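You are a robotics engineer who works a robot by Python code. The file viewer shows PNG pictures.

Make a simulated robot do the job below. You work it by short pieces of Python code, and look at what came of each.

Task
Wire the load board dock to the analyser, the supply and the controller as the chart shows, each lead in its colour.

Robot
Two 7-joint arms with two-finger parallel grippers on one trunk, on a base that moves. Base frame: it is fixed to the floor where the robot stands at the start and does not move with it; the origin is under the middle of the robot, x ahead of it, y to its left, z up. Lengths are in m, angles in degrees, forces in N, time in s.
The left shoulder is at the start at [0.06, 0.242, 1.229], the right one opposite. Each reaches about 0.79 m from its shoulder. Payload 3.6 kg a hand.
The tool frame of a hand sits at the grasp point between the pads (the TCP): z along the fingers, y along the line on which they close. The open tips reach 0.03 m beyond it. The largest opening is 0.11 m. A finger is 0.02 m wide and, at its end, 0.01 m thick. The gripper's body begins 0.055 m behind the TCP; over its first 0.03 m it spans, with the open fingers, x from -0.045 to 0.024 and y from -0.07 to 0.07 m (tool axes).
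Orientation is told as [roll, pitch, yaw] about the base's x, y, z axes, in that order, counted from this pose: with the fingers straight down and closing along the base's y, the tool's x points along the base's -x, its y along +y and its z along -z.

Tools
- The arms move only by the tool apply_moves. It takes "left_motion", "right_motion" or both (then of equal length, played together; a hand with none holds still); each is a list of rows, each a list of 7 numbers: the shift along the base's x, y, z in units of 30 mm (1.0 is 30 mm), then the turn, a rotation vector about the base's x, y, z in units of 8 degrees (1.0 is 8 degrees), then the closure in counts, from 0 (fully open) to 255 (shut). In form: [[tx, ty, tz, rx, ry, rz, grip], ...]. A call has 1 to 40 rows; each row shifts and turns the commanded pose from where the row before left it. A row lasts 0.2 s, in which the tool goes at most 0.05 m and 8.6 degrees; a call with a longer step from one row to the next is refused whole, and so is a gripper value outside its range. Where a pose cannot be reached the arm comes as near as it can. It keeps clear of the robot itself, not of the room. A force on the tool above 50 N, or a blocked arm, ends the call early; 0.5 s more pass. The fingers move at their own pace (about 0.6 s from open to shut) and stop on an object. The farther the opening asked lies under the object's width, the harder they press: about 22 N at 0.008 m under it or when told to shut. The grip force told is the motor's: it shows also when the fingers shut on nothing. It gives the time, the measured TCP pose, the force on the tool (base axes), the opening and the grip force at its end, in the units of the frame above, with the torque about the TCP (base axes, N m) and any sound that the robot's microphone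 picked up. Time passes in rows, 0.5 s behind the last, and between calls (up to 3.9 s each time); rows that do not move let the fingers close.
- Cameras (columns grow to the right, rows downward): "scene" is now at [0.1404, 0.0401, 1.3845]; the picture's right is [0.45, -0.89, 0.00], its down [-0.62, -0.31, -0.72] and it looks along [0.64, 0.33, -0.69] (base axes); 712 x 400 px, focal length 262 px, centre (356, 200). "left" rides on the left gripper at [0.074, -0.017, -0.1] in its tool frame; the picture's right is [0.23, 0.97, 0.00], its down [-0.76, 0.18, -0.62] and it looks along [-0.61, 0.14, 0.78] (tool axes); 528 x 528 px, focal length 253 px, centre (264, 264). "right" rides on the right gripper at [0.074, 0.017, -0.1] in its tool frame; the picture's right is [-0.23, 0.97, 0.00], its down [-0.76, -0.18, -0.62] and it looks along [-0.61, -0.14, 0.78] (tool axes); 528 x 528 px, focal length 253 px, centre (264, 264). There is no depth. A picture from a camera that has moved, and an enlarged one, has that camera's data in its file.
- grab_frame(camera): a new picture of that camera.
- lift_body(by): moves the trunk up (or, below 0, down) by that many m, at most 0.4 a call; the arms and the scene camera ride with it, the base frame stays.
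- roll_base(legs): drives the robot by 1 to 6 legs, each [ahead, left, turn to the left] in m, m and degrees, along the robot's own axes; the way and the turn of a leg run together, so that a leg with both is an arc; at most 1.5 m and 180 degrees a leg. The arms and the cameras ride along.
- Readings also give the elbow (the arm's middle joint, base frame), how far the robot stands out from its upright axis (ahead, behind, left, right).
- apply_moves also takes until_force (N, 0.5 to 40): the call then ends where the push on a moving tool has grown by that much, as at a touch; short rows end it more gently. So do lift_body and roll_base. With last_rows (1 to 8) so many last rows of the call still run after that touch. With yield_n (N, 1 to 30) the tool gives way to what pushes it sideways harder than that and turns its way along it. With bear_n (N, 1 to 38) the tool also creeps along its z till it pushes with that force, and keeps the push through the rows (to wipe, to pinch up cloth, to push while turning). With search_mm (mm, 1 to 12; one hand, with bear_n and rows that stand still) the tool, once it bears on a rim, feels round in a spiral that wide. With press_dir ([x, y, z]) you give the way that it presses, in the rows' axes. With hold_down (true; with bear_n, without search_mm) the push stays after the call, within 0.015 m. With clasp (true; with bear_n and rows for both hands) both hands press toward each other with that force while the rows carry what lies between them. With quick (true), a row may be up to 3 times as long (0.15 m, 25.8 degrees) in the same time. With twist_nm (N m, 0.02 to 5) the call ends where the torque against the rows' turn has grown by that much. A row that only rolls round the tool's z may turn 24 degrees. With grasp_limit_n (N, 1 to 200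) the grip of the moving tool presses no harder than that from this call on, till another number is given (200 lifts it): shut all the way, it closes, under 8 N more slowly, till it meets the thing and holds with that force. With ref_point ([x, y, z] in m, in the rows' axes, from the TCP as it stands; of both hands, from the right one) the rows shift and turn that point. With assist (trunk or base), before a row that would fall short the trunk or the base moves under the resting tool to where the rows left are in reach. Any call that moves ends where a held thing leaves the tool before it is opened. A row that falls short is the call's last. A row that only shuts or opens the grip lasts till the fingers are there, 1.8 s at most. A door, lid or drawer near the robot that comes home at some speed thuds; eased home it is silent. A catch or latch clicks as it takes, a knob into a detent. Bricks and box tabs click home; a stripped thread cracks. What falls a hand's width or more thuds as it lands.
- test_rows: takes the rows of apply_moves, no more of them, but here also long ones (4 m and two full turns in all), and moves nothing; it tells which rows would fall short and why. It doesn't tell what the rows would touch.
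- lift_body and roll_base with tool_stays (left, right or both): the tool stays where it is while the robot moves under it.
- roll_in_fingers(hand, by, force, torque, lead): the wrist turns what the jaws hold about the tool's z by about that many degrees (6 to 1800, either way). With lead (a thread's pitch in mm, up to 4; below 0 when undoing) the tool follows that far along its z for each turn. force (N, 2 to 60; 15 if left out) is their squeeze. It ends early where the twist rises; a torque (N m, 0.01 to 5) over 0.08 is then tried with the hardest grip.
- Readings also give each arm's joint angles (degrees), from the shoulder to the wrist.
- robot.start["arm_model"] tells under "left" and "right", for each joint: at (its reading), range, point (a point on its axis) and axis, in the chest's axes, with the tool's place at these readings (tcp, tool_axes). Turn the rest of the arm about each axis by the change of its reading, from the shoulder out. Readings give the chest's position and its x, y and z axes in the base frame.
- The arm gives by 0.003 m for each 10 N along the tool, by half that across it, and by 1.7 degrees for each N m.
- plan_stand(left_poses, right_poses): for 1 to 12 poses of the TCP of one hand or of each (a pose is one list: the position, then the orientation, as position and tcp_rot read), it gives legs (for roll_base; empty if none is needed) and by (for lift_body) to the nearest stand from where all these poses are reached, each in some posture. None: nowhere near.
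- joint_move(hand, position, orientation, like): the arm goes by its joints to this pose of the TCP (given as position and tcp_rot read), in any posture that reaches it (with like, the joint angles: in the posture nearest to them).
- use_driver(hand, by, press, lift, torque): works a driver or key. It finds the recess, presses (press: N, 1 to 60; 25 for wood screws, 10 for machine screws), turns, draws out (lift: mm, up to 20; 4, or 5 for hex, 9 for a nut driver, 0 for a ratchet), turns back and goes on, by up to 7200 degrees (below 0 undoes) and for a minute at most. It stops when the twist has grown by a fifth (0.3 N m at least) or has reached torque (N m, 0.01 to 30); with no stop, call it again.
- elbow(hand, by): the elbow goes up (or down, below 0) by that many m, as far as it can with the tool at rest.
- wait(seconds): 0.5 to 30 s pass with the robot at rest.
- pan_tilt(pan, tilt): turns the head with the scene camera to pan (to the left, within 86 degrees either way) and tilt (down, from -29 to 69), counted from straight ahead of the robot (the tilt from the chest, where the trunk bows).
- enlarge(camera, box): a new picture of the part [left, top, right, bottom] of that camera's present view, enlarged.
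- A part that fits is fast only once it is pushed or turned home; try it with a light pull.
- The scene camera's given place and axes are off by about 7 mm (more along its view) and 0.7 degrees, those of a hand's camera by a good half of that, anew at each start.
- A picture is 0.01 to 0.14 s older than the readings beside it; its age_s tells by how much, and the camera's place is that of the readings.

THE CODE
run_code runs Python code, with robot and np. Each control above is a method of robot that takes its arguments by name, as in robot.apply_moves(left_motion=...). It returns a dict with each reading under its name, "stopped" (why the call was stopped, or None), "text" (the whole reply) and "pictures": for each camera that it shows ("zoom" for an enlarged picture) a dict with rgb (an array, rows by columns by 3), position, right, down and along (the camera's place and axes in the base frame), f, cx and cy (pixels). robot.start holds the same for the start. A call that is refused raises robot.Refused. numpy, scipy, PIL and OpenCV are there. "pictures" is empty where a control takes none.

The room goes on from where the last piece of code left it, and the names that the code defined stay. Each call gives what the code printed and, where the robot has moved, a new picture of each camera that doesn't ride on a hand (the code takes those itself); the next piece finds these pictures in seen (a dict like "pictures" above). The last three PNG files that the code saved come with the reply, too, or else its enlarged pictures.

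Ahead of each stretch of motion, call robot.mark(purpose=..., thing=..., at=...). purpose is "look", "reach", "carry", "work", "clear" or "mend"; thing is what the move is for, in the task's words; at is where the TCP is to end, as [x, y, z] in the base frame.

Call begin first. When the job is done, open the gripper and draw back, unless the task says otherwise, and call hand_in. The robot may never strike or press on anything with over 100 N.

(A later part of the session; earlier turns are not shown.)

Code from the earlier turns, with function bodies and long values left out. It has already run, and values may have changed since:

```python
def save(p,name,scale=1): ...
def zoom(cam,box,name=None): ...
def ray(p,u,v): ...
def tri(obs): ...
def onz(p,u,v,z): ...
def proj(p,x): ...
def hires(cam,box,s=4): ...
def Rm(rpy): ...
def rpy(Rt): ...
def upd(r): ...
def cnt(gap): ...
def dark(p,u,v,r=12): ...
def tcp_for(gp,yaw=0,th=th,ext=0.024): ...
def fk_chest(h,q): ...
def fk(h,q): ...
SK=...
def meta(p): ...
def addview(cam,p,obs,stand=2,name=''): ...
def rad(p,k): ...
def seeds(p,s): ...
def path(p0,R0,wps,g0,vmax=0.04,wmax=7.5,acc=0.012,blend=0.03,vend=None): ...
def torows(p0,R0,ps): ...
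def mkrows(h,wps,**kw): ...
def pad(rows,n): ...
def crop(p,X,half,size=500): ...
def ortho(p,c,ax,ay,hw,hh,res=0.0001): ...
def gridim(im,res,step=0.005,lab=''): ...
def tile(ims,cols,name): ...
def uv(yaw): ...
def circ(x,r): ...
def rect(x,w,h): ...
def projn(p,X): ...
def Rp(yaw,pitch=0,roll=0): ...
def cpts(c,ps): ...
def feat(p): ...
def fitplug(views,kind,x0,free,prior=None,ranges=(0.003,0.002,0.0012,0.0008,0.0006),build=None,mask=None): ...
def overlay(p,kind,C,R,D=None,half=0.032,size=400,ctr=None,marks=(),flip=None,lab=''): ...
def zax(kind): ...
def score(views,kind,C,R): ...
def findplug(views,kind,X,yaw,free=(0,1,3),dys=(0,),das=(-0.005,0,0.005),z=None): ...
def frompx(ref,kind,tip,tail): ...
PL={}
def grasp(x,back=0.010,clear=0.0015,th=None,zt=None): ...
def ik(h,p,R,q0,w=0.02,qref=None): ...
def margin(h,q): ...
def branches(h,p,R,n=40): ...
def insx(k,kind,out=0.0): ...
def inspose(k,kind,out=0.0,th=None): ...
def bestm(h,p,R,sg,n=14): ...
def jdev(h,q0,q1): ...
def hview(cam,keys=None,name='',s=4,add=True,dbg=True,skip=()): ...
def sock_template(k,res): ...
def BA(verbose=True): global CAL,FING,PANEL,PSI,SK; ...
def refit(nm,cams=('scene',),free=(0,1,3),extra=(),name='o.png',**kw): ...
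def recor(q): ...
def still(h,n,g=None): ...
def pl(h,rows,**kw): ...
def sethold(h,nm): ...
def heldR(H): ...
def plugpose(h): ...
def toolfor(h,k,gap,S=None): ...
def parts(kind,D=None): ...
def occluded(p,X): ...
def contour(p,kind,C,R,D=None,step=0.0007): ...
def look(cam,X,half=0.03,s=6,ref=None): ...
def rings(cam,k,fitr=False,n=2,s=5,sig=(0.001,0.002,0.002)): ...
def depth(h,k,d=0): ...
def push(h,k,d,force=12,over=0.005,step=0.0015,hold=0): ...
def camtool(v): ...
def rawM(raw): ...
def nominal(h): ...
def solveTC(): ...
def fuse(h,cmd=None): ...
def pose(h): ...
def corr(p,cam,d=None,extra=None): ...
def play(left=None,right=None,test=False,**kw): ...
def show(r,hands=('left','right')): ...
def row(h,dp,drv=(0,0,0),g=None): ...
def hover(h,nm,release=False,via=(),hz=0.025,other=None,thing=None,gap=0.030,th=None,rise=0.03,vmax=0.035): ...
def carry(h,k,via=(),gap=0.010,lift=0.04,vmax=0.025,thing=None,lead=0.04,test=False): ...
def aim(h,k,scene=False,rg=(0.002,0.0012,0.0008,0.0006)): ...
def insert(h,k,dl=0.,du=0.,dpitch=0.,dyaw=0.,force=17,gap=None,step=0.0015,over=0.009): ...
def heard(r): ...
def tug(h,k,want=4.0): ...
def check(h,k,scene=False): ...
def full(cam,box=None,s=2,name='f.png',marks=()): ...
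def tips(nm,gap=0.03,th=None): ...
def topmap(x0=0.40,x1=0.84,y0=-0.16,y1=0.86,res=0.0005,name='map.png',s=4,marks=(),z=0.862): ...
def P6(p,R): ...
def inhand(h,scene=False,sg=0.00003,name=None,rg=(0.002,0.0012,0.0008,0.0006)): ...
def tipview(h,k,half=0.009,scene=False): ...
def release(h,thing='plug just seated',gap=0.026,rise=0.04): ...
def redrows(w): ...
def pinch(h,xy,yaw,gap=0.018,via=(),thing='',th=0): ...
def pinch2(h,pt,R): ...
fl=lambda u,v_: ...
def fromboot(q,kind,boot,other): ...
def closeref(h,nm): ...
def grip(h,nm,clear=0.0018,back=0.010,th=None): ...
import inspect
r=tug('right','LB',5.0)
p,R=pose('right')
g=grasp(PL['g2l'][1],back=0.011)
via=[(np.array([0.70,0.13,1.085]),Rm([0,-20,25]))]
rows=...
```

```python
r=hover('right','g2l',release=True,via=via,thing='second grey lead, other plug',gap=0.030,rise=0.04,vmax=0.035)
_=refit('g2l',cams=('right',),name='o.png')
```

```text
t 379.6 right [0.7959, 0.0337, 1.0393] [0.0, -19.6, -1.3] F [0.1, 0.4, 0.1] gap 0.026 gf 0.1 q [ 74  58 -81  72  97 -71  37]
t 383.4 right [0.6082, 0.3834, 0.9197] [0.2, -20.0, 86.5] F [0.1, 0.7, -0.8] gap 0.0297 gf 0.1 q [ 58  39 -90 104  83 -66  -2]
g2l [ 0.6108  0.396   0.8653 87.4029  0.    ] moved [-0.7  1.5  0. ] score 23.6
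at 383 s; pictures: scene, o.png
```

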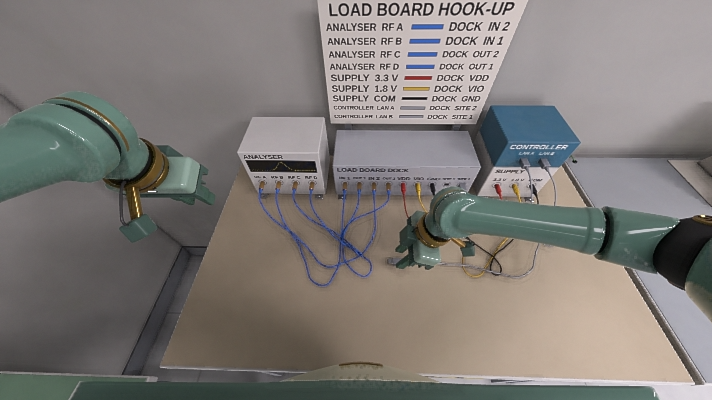

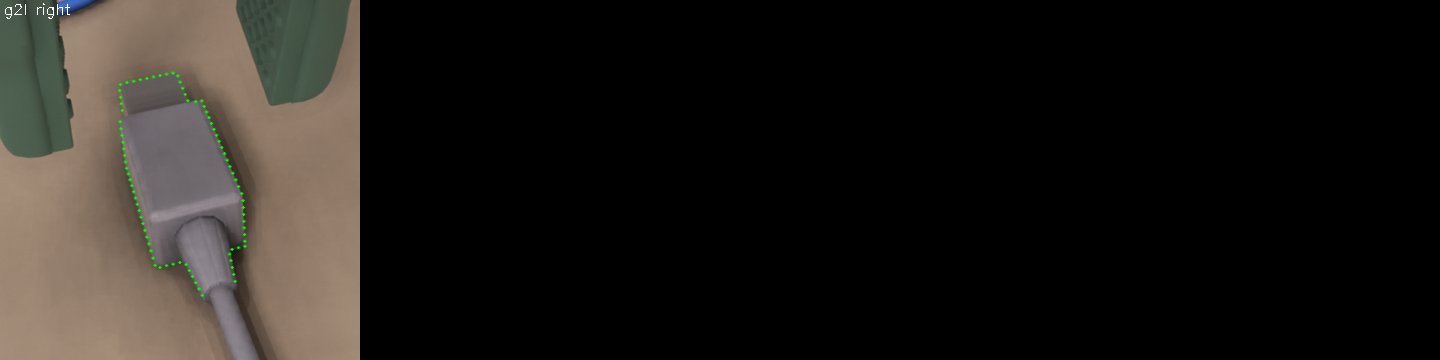

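```python
r=grip('right','g2l',back=0.011)
via=[(np.array([0.66,0.32,0.965]),Rm([0,-20,45]))]
carry('right','S1',via=via,gap=0.008,lift=0.035,vmax=0.03,test=True)
```

```text
t 384.8 right [0.611, 0.3835, 0.8917] [0.2, -20.0, 87.3] F [-0.1, 0.9, -0.1] gap 0.0297 gf 0.2 q [ 55  37 -90  98  82 -64  -7]
t 385.4 right [0.6112, 0.3836, 0.8922] [-0.2, -20.0, 87.4] F [0.9, -0.6, -0.4] gap 0.0154 gf 22.0 q [ 55  37 -90  99  81 -64  -7]
held {'nm': 'g2l', 'kind': 'lan', 'c': array([-0.0019,  0.    ,  0.0291]), 'th': np.float64(20.007403466236237), 'yaw': 0.0, 'roll': 0.0, 'c0': array([-0.0019,  0.    ,  0.0291]), 'th0': np.float64(20.007403466236237)}
ref c0 [-1.85 -0.32 29.12] yaw 0.1 score 18.9
in hand: shift mm [-0.05  0.01 -0.03] tip down by -0.3 deg, yaw 0.3 roll 1.0 score 17.9 sd [0.02 0.14 0.16] [0.62 0.75 1.81]
20 rows: every row is in reach
at 385 s; pictures: scene, 1220_zoom.png, 1222_zoom.png
```

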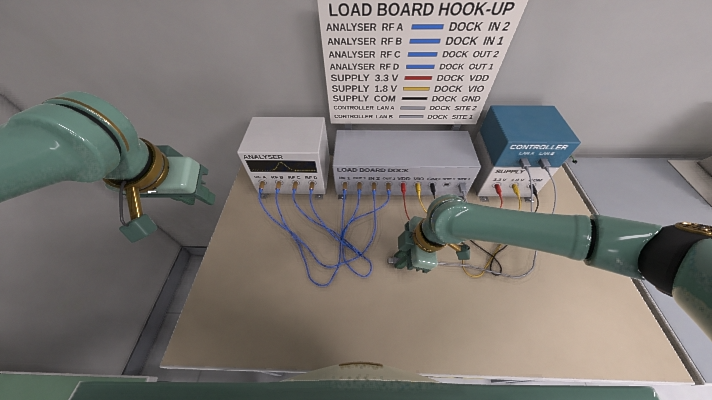

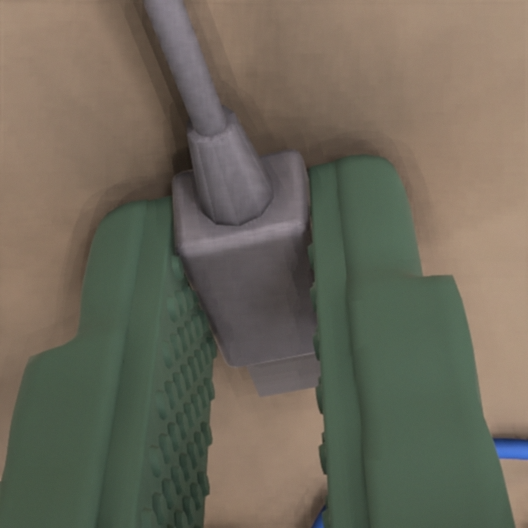

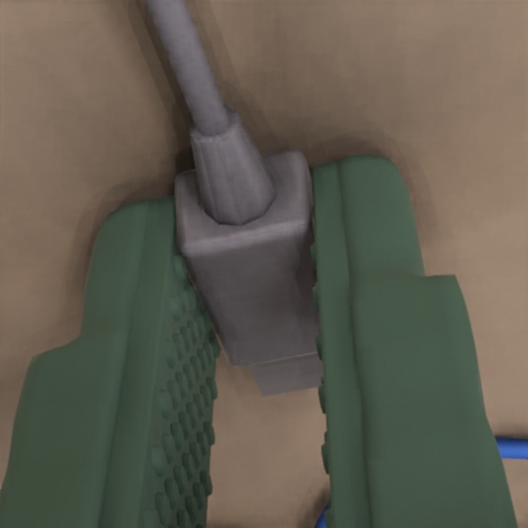

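```python
r=carry('right','S1',via=via,gap=0.008,lift=0.035,vmax=0.03)
print(aim('right','S1'))
tipview('right','S1',half=0.013,scene=True)
```

```text
t 389.6 right [0.7769, 0.2455, 0.9406] [-0.1, -19.6, -0.7] F [-0.9, 0.8, -0.2] gap 0.0154 gf 22.0 q [ 61  38 -80  82  72 -74  71]
rings {'S1': 28, 'S2': 9, 'GND': 51, 'VIO': 56} shift mm [ 0.38 -0.99 -0.26] sd [0.21 0.05 0.12] r 10.88 med 0.26
in hand: shift mm [ 0.09 -0.01  0.05] tip down by 0.2 deg, yaw 0.3 roll 0.1 score 28.7 sd [0.02 0.11 0.09] [0.44 0.42 0.92]
  less reference: shift [ 0.13 -0.02  0.08] tip up 0.6
tip past panel -8.8 of 13.2 mm; left 0.6 up 0.2
  plug pitch 0.3 yaw 0.5
[-0.0088  0.0006  0.0002]
at 390 s; pictures: scene, o.png, t.png
```

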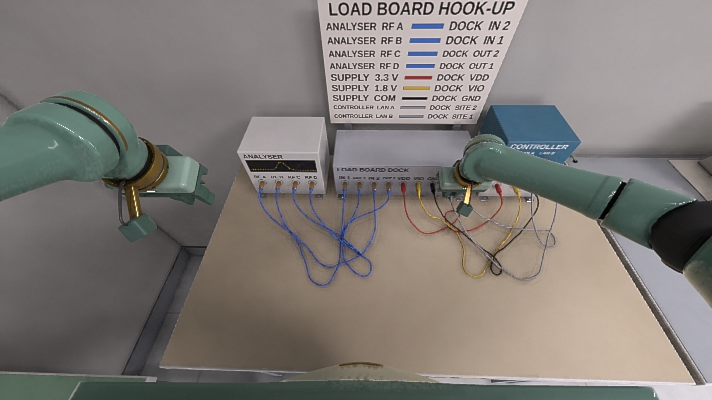

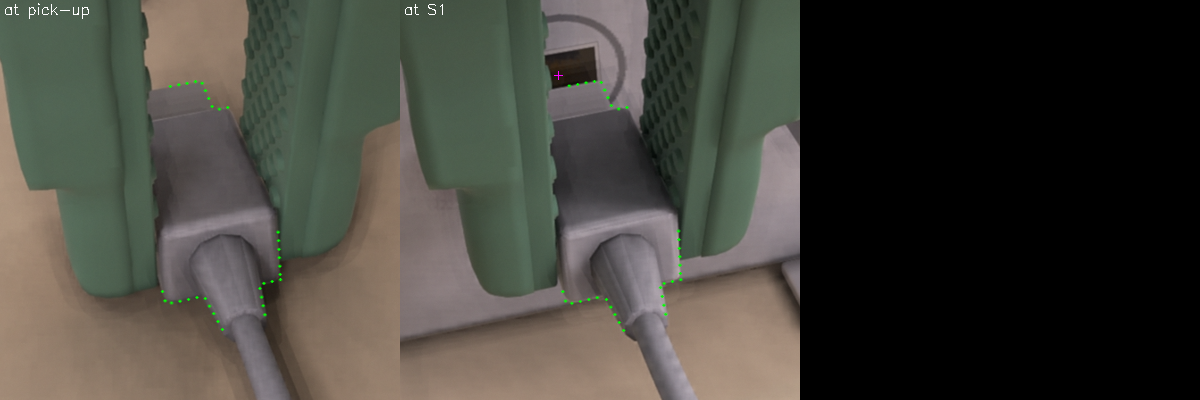

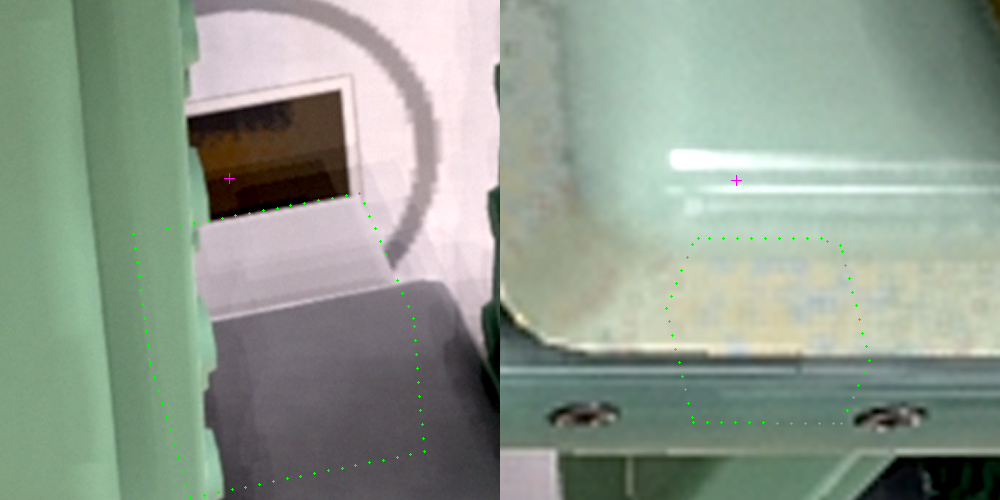

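```python
r=insert('right','S1',dl=-0.0006,du=-0.0001,force=16)
print(heard(r))
tipview('right','S1',half=0.016,scene=False)
```

```text
t 394.0 right [0.8002, 0.2442, 0.9415] [-0.1, -19.2, -0.7] F [-4.1, -1.0, 1.6] gap 0.0154 gf 21.2 q [ 63  35 -81  74  75 -72  66]
  > heard: snap
  > stopped in row 19 (right hand): the force on the tool changed by as much as was asked; the commanded pose now lies on the row's line, as far along as the tool got
20 rows
['heard: snap']
at 394 s; pictures: scene, t.png
```

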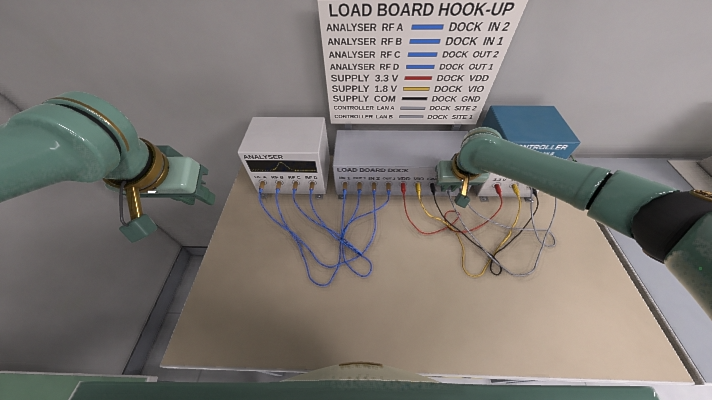

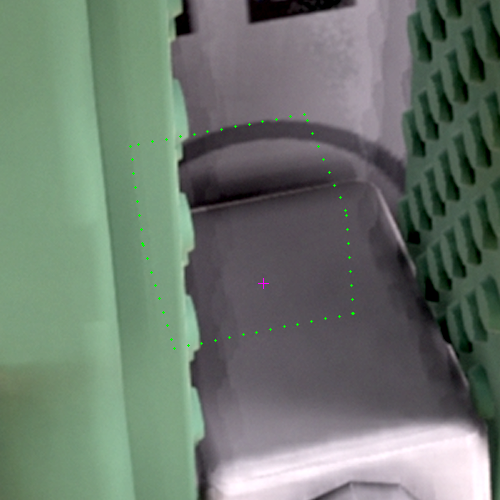

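```python
r=tug('right','S1',5.0)
p,R=pose('right')
end=np.array([0.62,-0.02,1.15])
rows=mkrows('right',[(p+np.array([-0.012,0,0.045]),R,200),(np.array([0.72,0.22,1.09]),R,100),(end,Rm([0,-20,0]),0)],vmax=0.035)
_=pl('right',rows,test=True)
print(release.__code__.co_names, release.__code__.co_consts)
from PIL import Image
Image.fromarray(robot.grab_frame(camera='right')['pictures']['right']['rgb']).rotate(180).save('r.png')
```

```text
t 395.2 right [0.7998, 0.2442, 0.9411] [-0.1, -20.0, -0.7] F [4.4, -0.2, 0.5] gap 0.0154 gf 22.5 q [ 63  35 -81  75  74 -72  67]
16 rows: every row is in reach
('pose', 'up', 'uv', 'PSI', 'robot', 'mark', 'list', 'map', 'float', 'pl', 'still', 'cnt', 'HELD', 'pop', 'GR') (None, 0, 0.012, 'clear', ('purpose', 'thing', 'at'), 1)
at 395 s; pictures: scene, r.png
```

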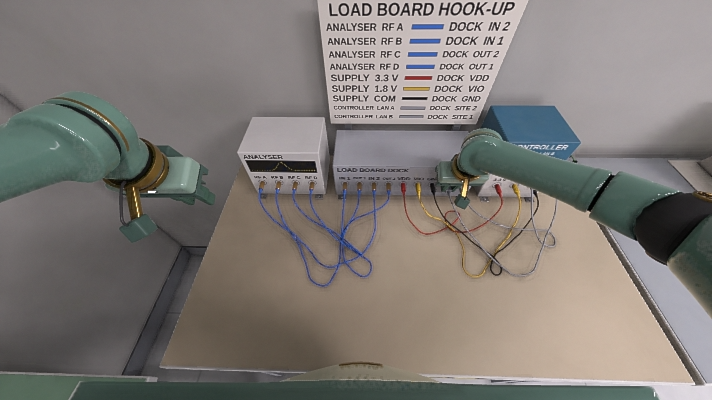

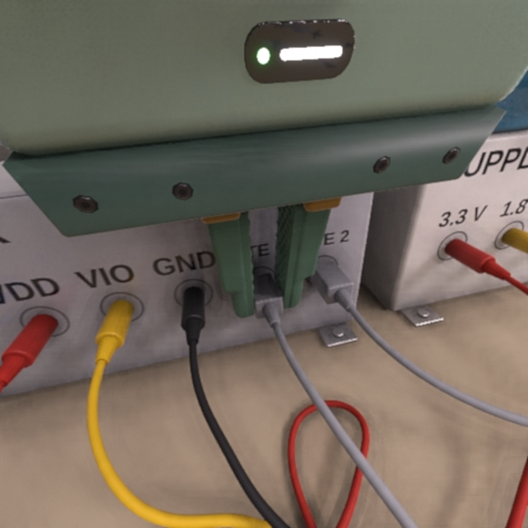

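```python
w=release('right','last plug of the second grey lead',rise=0.045)
print(w)
end=np.array([0.58,0.0,1.15])
g0=cnt(0.026)
rows=mkrows('right',list(w)+[(np.array([0.715,0.21,1.085]),R,g0),(end,Rm([0,-20,0]),0)],vmax=0.035)
print(len(rows),[int(r_[6]) for r_ in rows])
lrows=[[0,0,0,0,0,0,float(r_[6])] for r_ in rows]
print(robot.test_rows(right_motion=[list(map(float,r_)) for r_ in rows])['text'])
robot.mark(purpose='clear',thing='finished wiring',at=[float(v) for v in end])
r=robot.apply_moves(left_motion=lrows,right_motion=[list(map(float,r_)) for r_ in rows])
print(r['text'][:800])
im=robot.grab_frame(camera='scene')['pictures']['scene']['rgb']
Image.fromarray(im).resize((1424,800),Image.LANCZOS).save('sc.png')
```

```text
t 397.2 right [0.7994, 0.2454, 0.94] [-0.1, -20.0, -0.8] F [0.6, -1.2, -0.6] gap 0.026 gf 0.1 q [ 63  35 -81  75  74 -72  67]
[(array([0.7876, 0.2448, 0.9861]), array([[-0.9398,  0.0137,  0.3414],
       [ 0.0122,  0.9999, -0.0066],
       [-0.3415, -0.002 , -0.9399]]), 194.72727272727275)]
15 [195, 195, 195, 195, 195, 195, 176, 150, 124, 98, 71, 45, 21, 6, 0]
every row is in reach
clock: 400.7
left_position: [0.6189, 0.7779, 1.1294]
left_tcp_rot: [0.5, -19.5, 0.0]
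left_force: [0.8, -0.5, 0.2]
left_wrist_torque: [-0.02, 0.01, -0.03]
left_finger_gap: 0.1101
left_grip_force: 0.1
left_joint angles: [68.2, 70.4, -68.1, 133.1, 98.1, -102.8, 92.8]
left_elbow: [0.3883, 1.0144, 1.2911]
right_position: [0.5783, -0.0007, 1.1482]
right_tcp_rot: [-0.1, -19.9, -0.1]
right_force: [-0.2, -0.3, -0.7]
right_wrist_torque: [-0.02, 0.0, 0.01]
right_finger_gap: 0.1072
right_grip_force: 0.0
right_joint angles: [73.7, 102.7, -75.2, 121.0, 106.6, -77.8, 42.8]
right_elbow: [0.234, -0.0699, 1.3524]
left joints allow a turn about the tool's z of: [260.0, -80.0]
right joints allow a turn about the tool's z of: [130.0, -210.0]
trunk travel left (down, up): [-0.448, 0.315]
robot x, y, heading: [0
at 401 s; pictures: scene, sc.png
```

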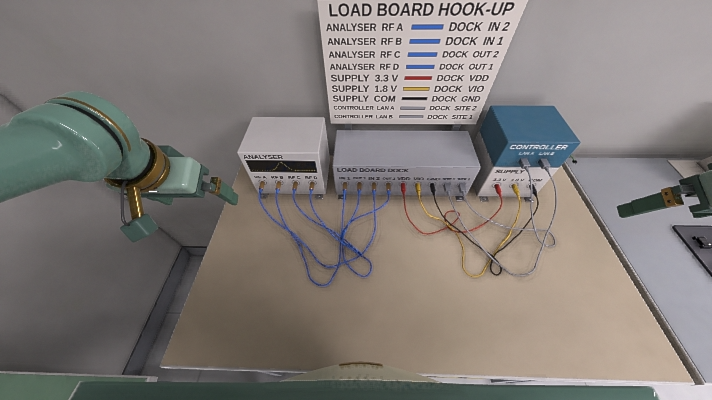

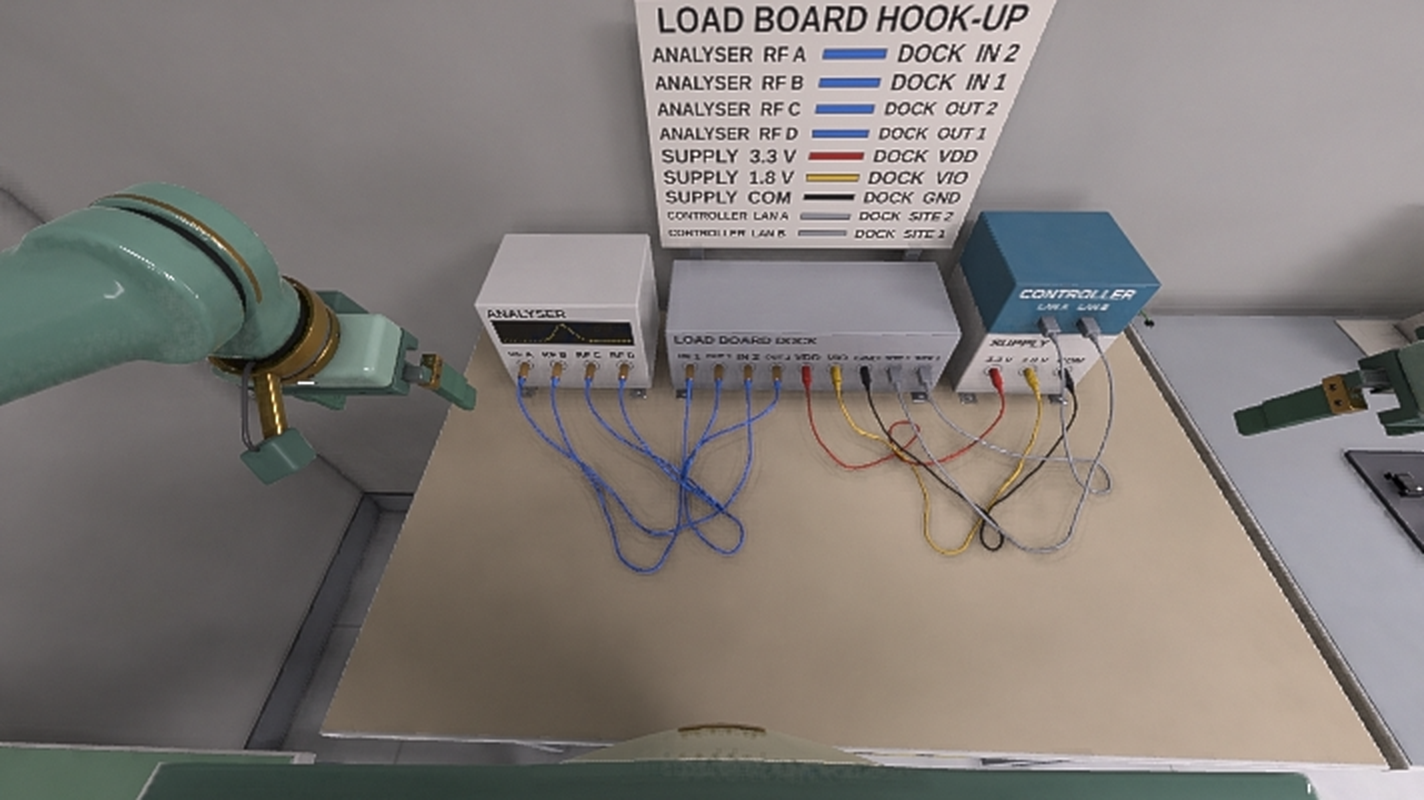

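```python
def zz(box):
    return robot.enlarge(camera='scene',box=box)['pictures']['zoom']['rgb']
a=zz([236,150,336,206]); b=zz([330,160,410,205]); c=zz([395,160,475,205]); d=zz([480,140,580,200])
print(a.shape,b.shape,c.shape,d.shape)
def rs(i): return np.array(Image.fromarray(i).resize((800,450),Image.LANCZOS))
Image.fromarray(np.vstack([np.hstack([rs(a),rs(b)]),np.hstack([rs(c),rs(d)])])).save('fin1.png')
e=zz([318,0,530,125]); Image.fromarray(e).resize((1200,int(1200*e.shape[0]/e.shape[1])),Image.LANCZOS).save('fin2.png')
topmap(0.53,0.90,0.36,0.84,0.0004,'fin3.png',5)
print(list(SK.keys()))
```

```text
(400, 712, 3) (400, 712, 3) (400, 712, 3) (400, 712, 3)
['A', 'B', 'C', 'D', 'IN1', 'OUT1', 'IN2', 'OUT2', 'VDD', 'VIO', 'GND', 'S1', 'S2', 'V33', 'V18', 'COM', 'LA', 'LB']
at 401 s; pictures: fin1.png, fin2.png, fin3.png
```

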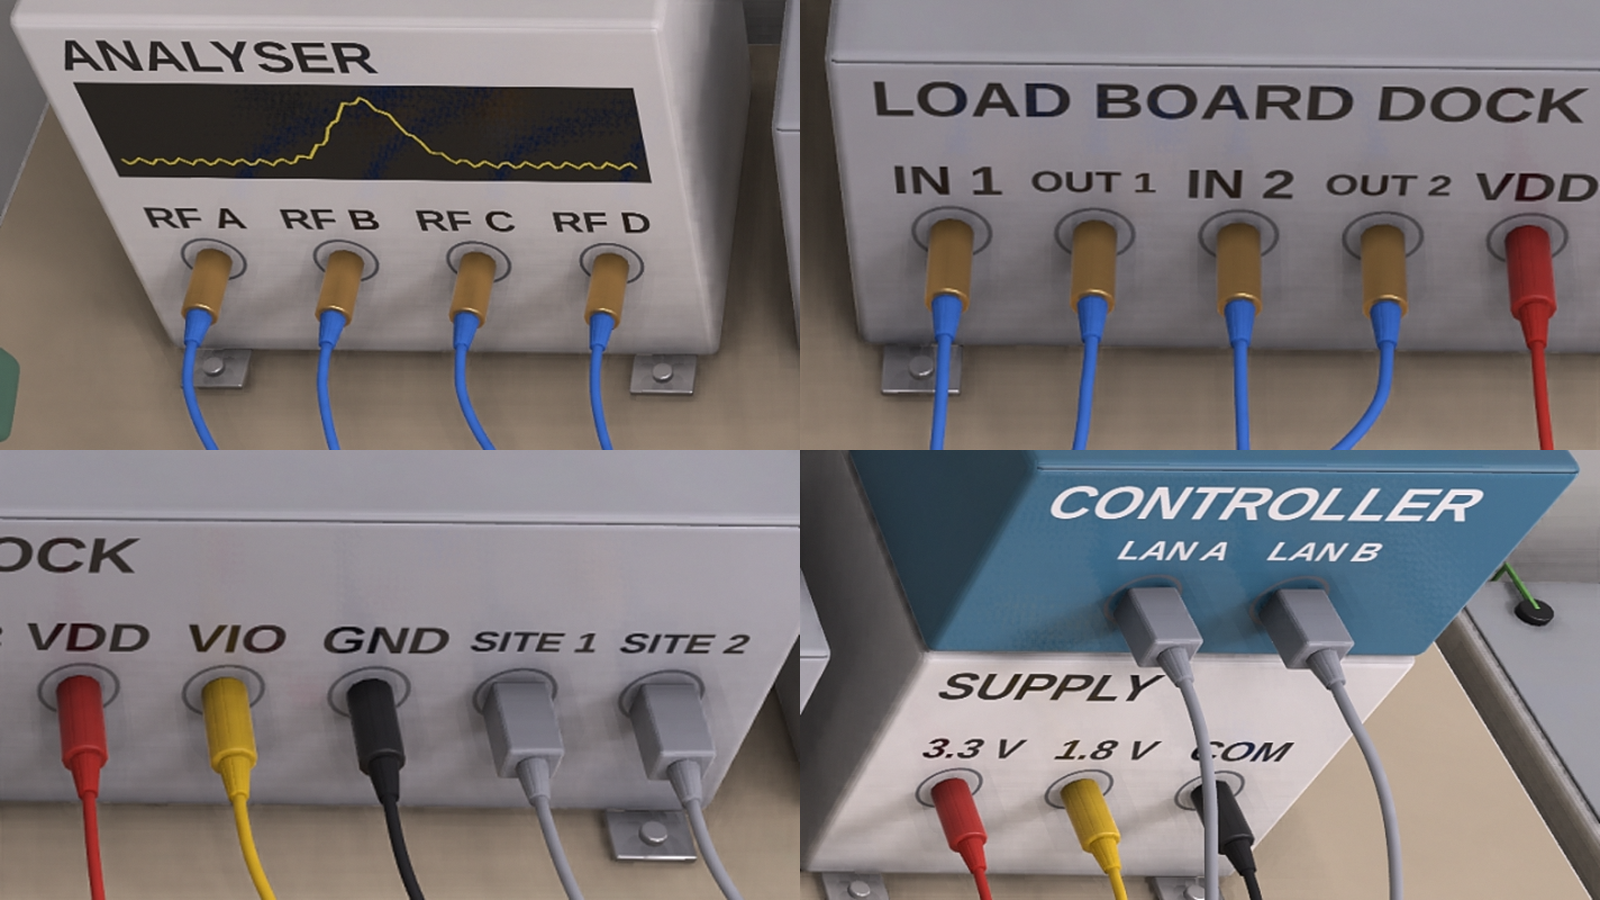

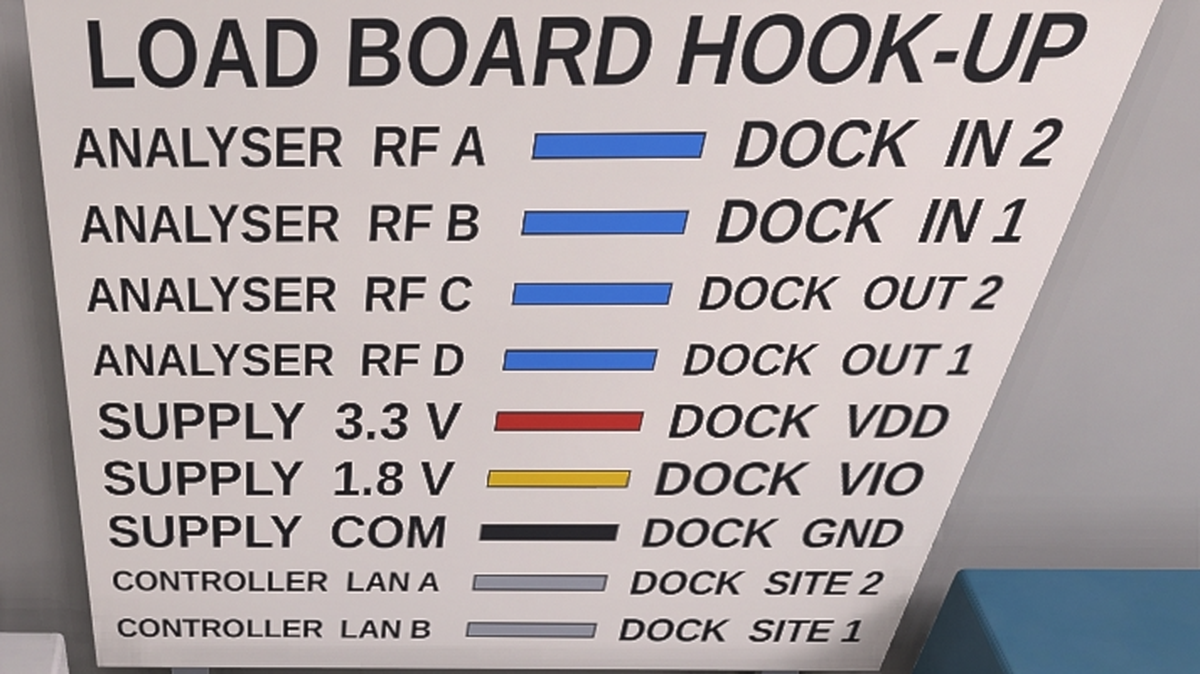

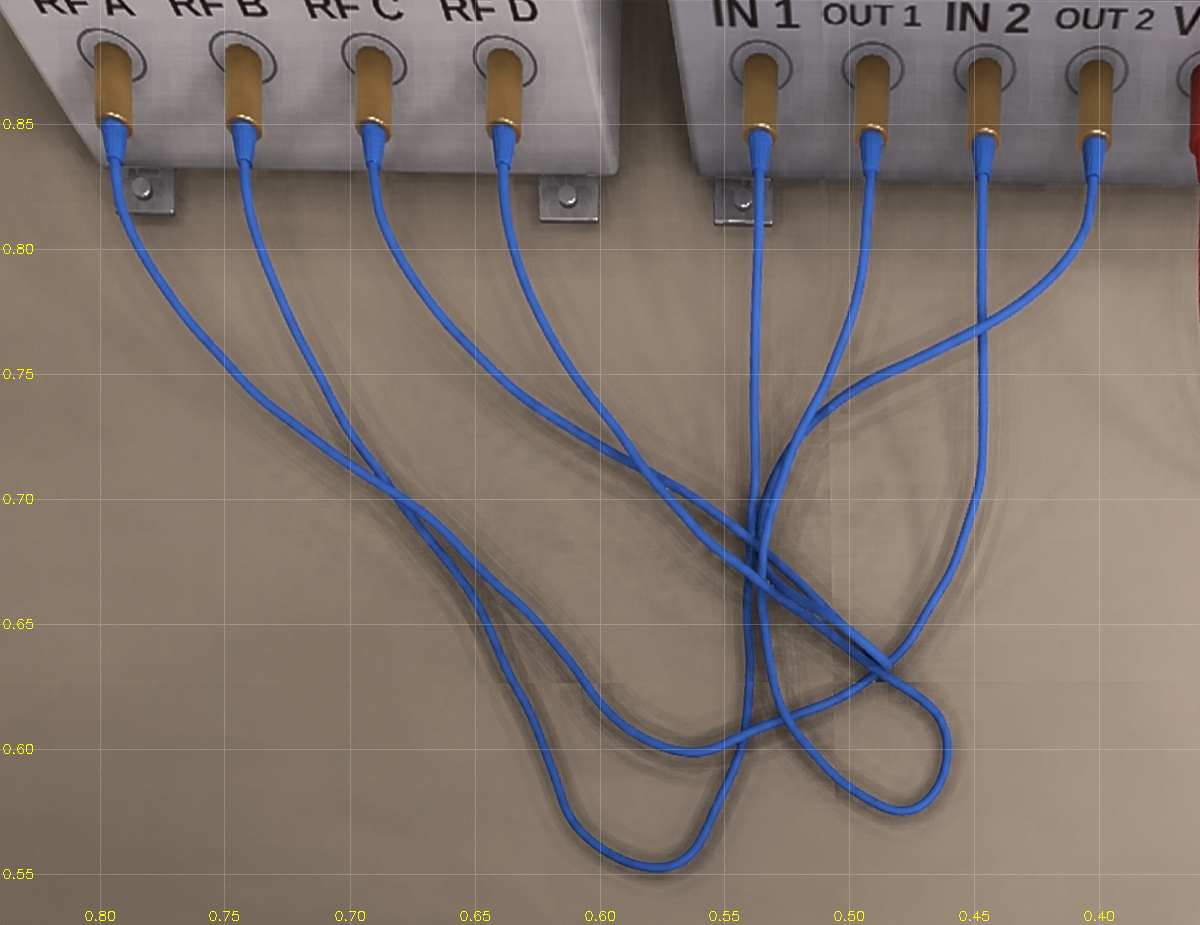

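```python
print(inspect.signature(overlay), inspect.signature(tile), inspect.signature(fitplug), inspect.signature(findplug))
print(insx('A','rf') if False else [ (nm,v[0]) for nm,v in PL.items()])
topmap(0.60,0.76,0.45,0.61,0.00016,'fin3.png',6)
```

```text
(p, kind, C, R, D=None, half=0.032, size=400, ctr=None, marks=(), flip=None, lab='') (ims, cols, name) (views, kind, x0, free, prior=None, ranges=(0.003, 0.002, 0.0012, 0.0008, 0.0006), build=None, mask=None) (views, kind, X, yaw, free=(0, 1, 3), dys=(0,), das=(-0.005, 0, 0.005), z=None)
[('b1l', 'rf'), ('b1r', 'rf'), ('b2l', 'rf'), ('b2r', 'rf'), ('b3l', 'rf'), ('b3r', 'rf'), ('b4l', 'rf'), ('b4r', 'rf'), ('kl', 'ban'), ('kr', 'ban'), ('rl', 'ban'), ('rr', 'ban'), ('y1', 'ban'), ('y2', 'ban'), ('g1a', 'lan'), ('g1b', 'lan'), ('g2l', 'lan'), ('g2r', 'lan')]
at 401 s; pictures: fin3.png
```

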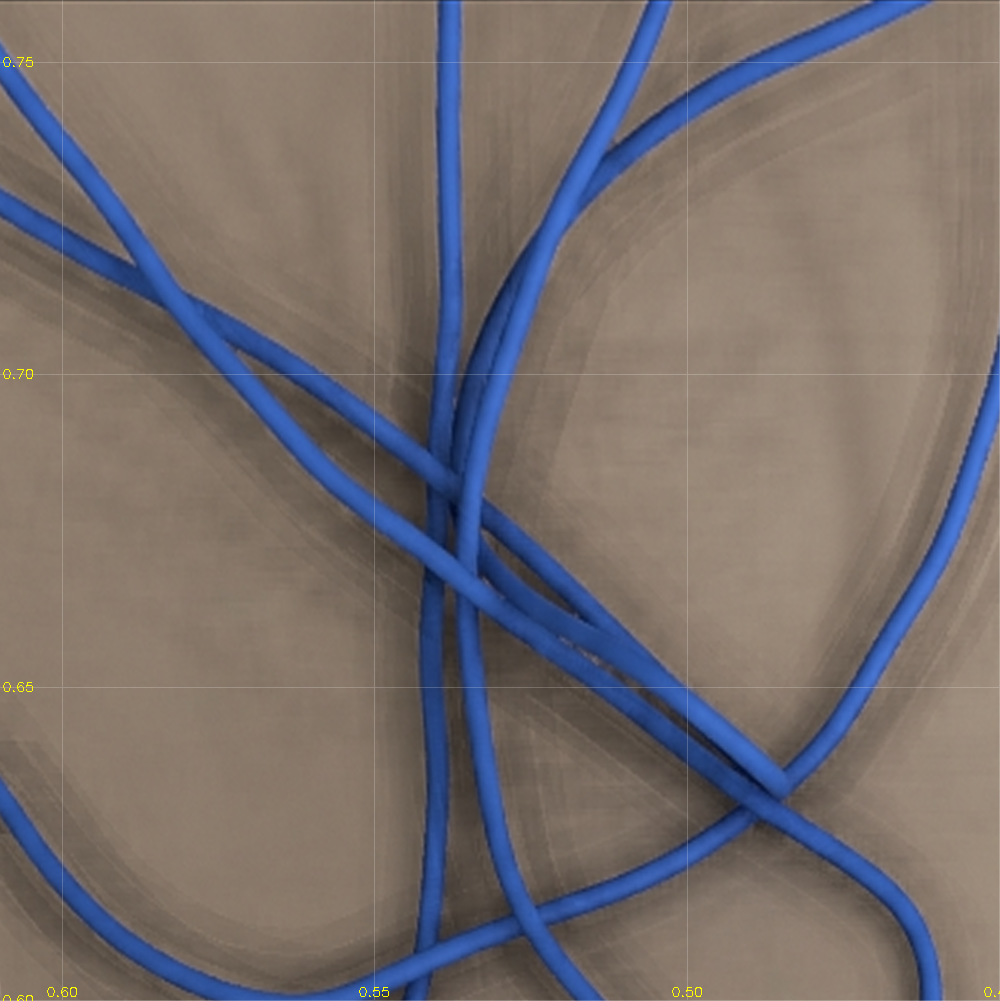

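```python
kinds={k:('rf' if k in ('A','B','C','D','IN1','OUT1','IN2','OUT2') else 'lan' if k in ('S1','S2','LA','LB') else 'ban') for k in SK}
ims=[]
for k,kd in kinds.items():
    x=np.array(insx(k,kd),float)
    v=look('scene',x[:3])
    ims.append(overlay(v,kd,x[:3],Rp(*x[3:]) if Rp.__code__.co_argcount>1 else Rp(x),half=0.03,size=260,lab=k))
tile(ims,6,'fin4.png')
```

```text
at 401 s; pictures: fin4.png
```

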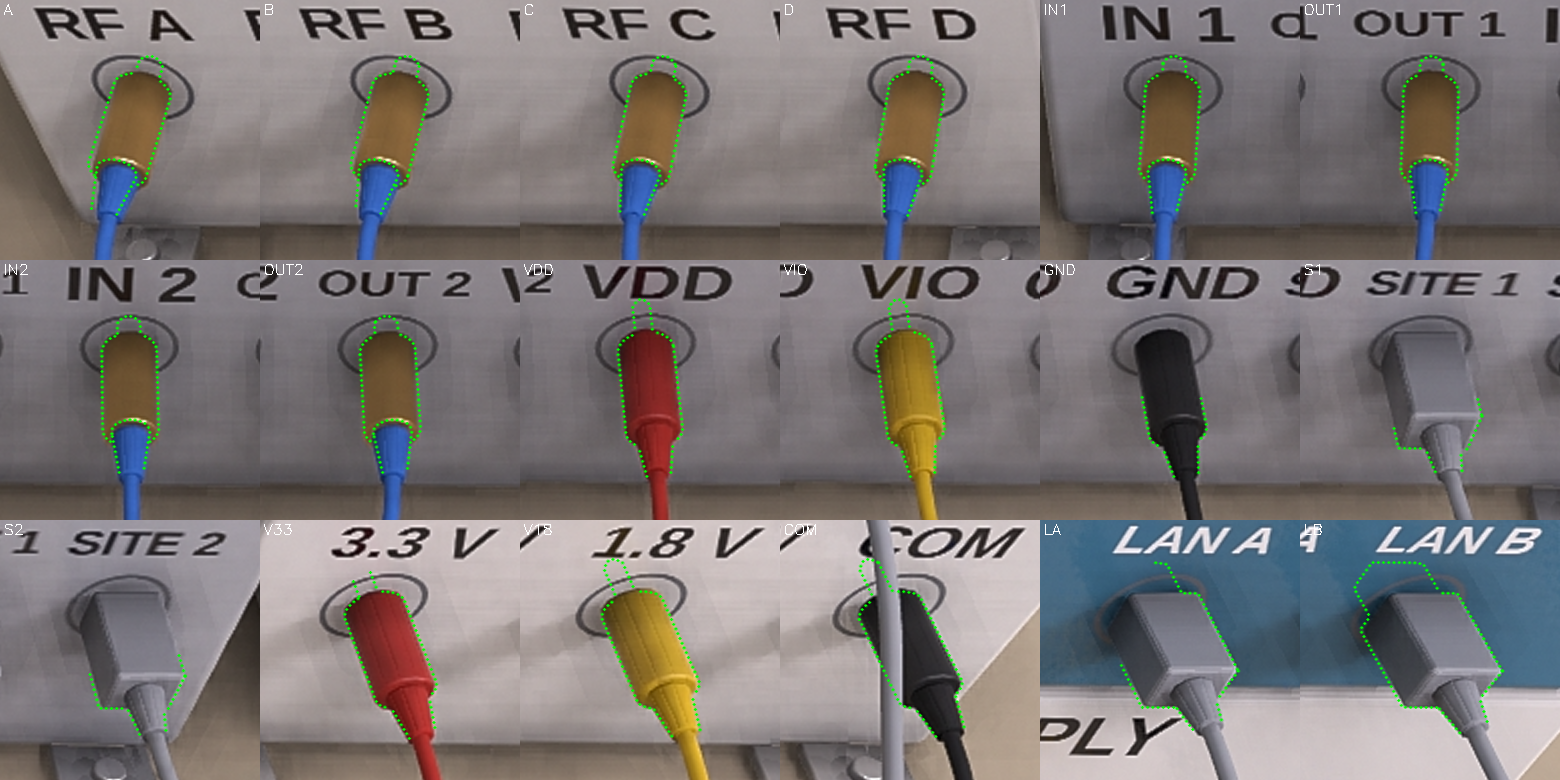

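Request:
hand_in()

```text
Handed in.
```

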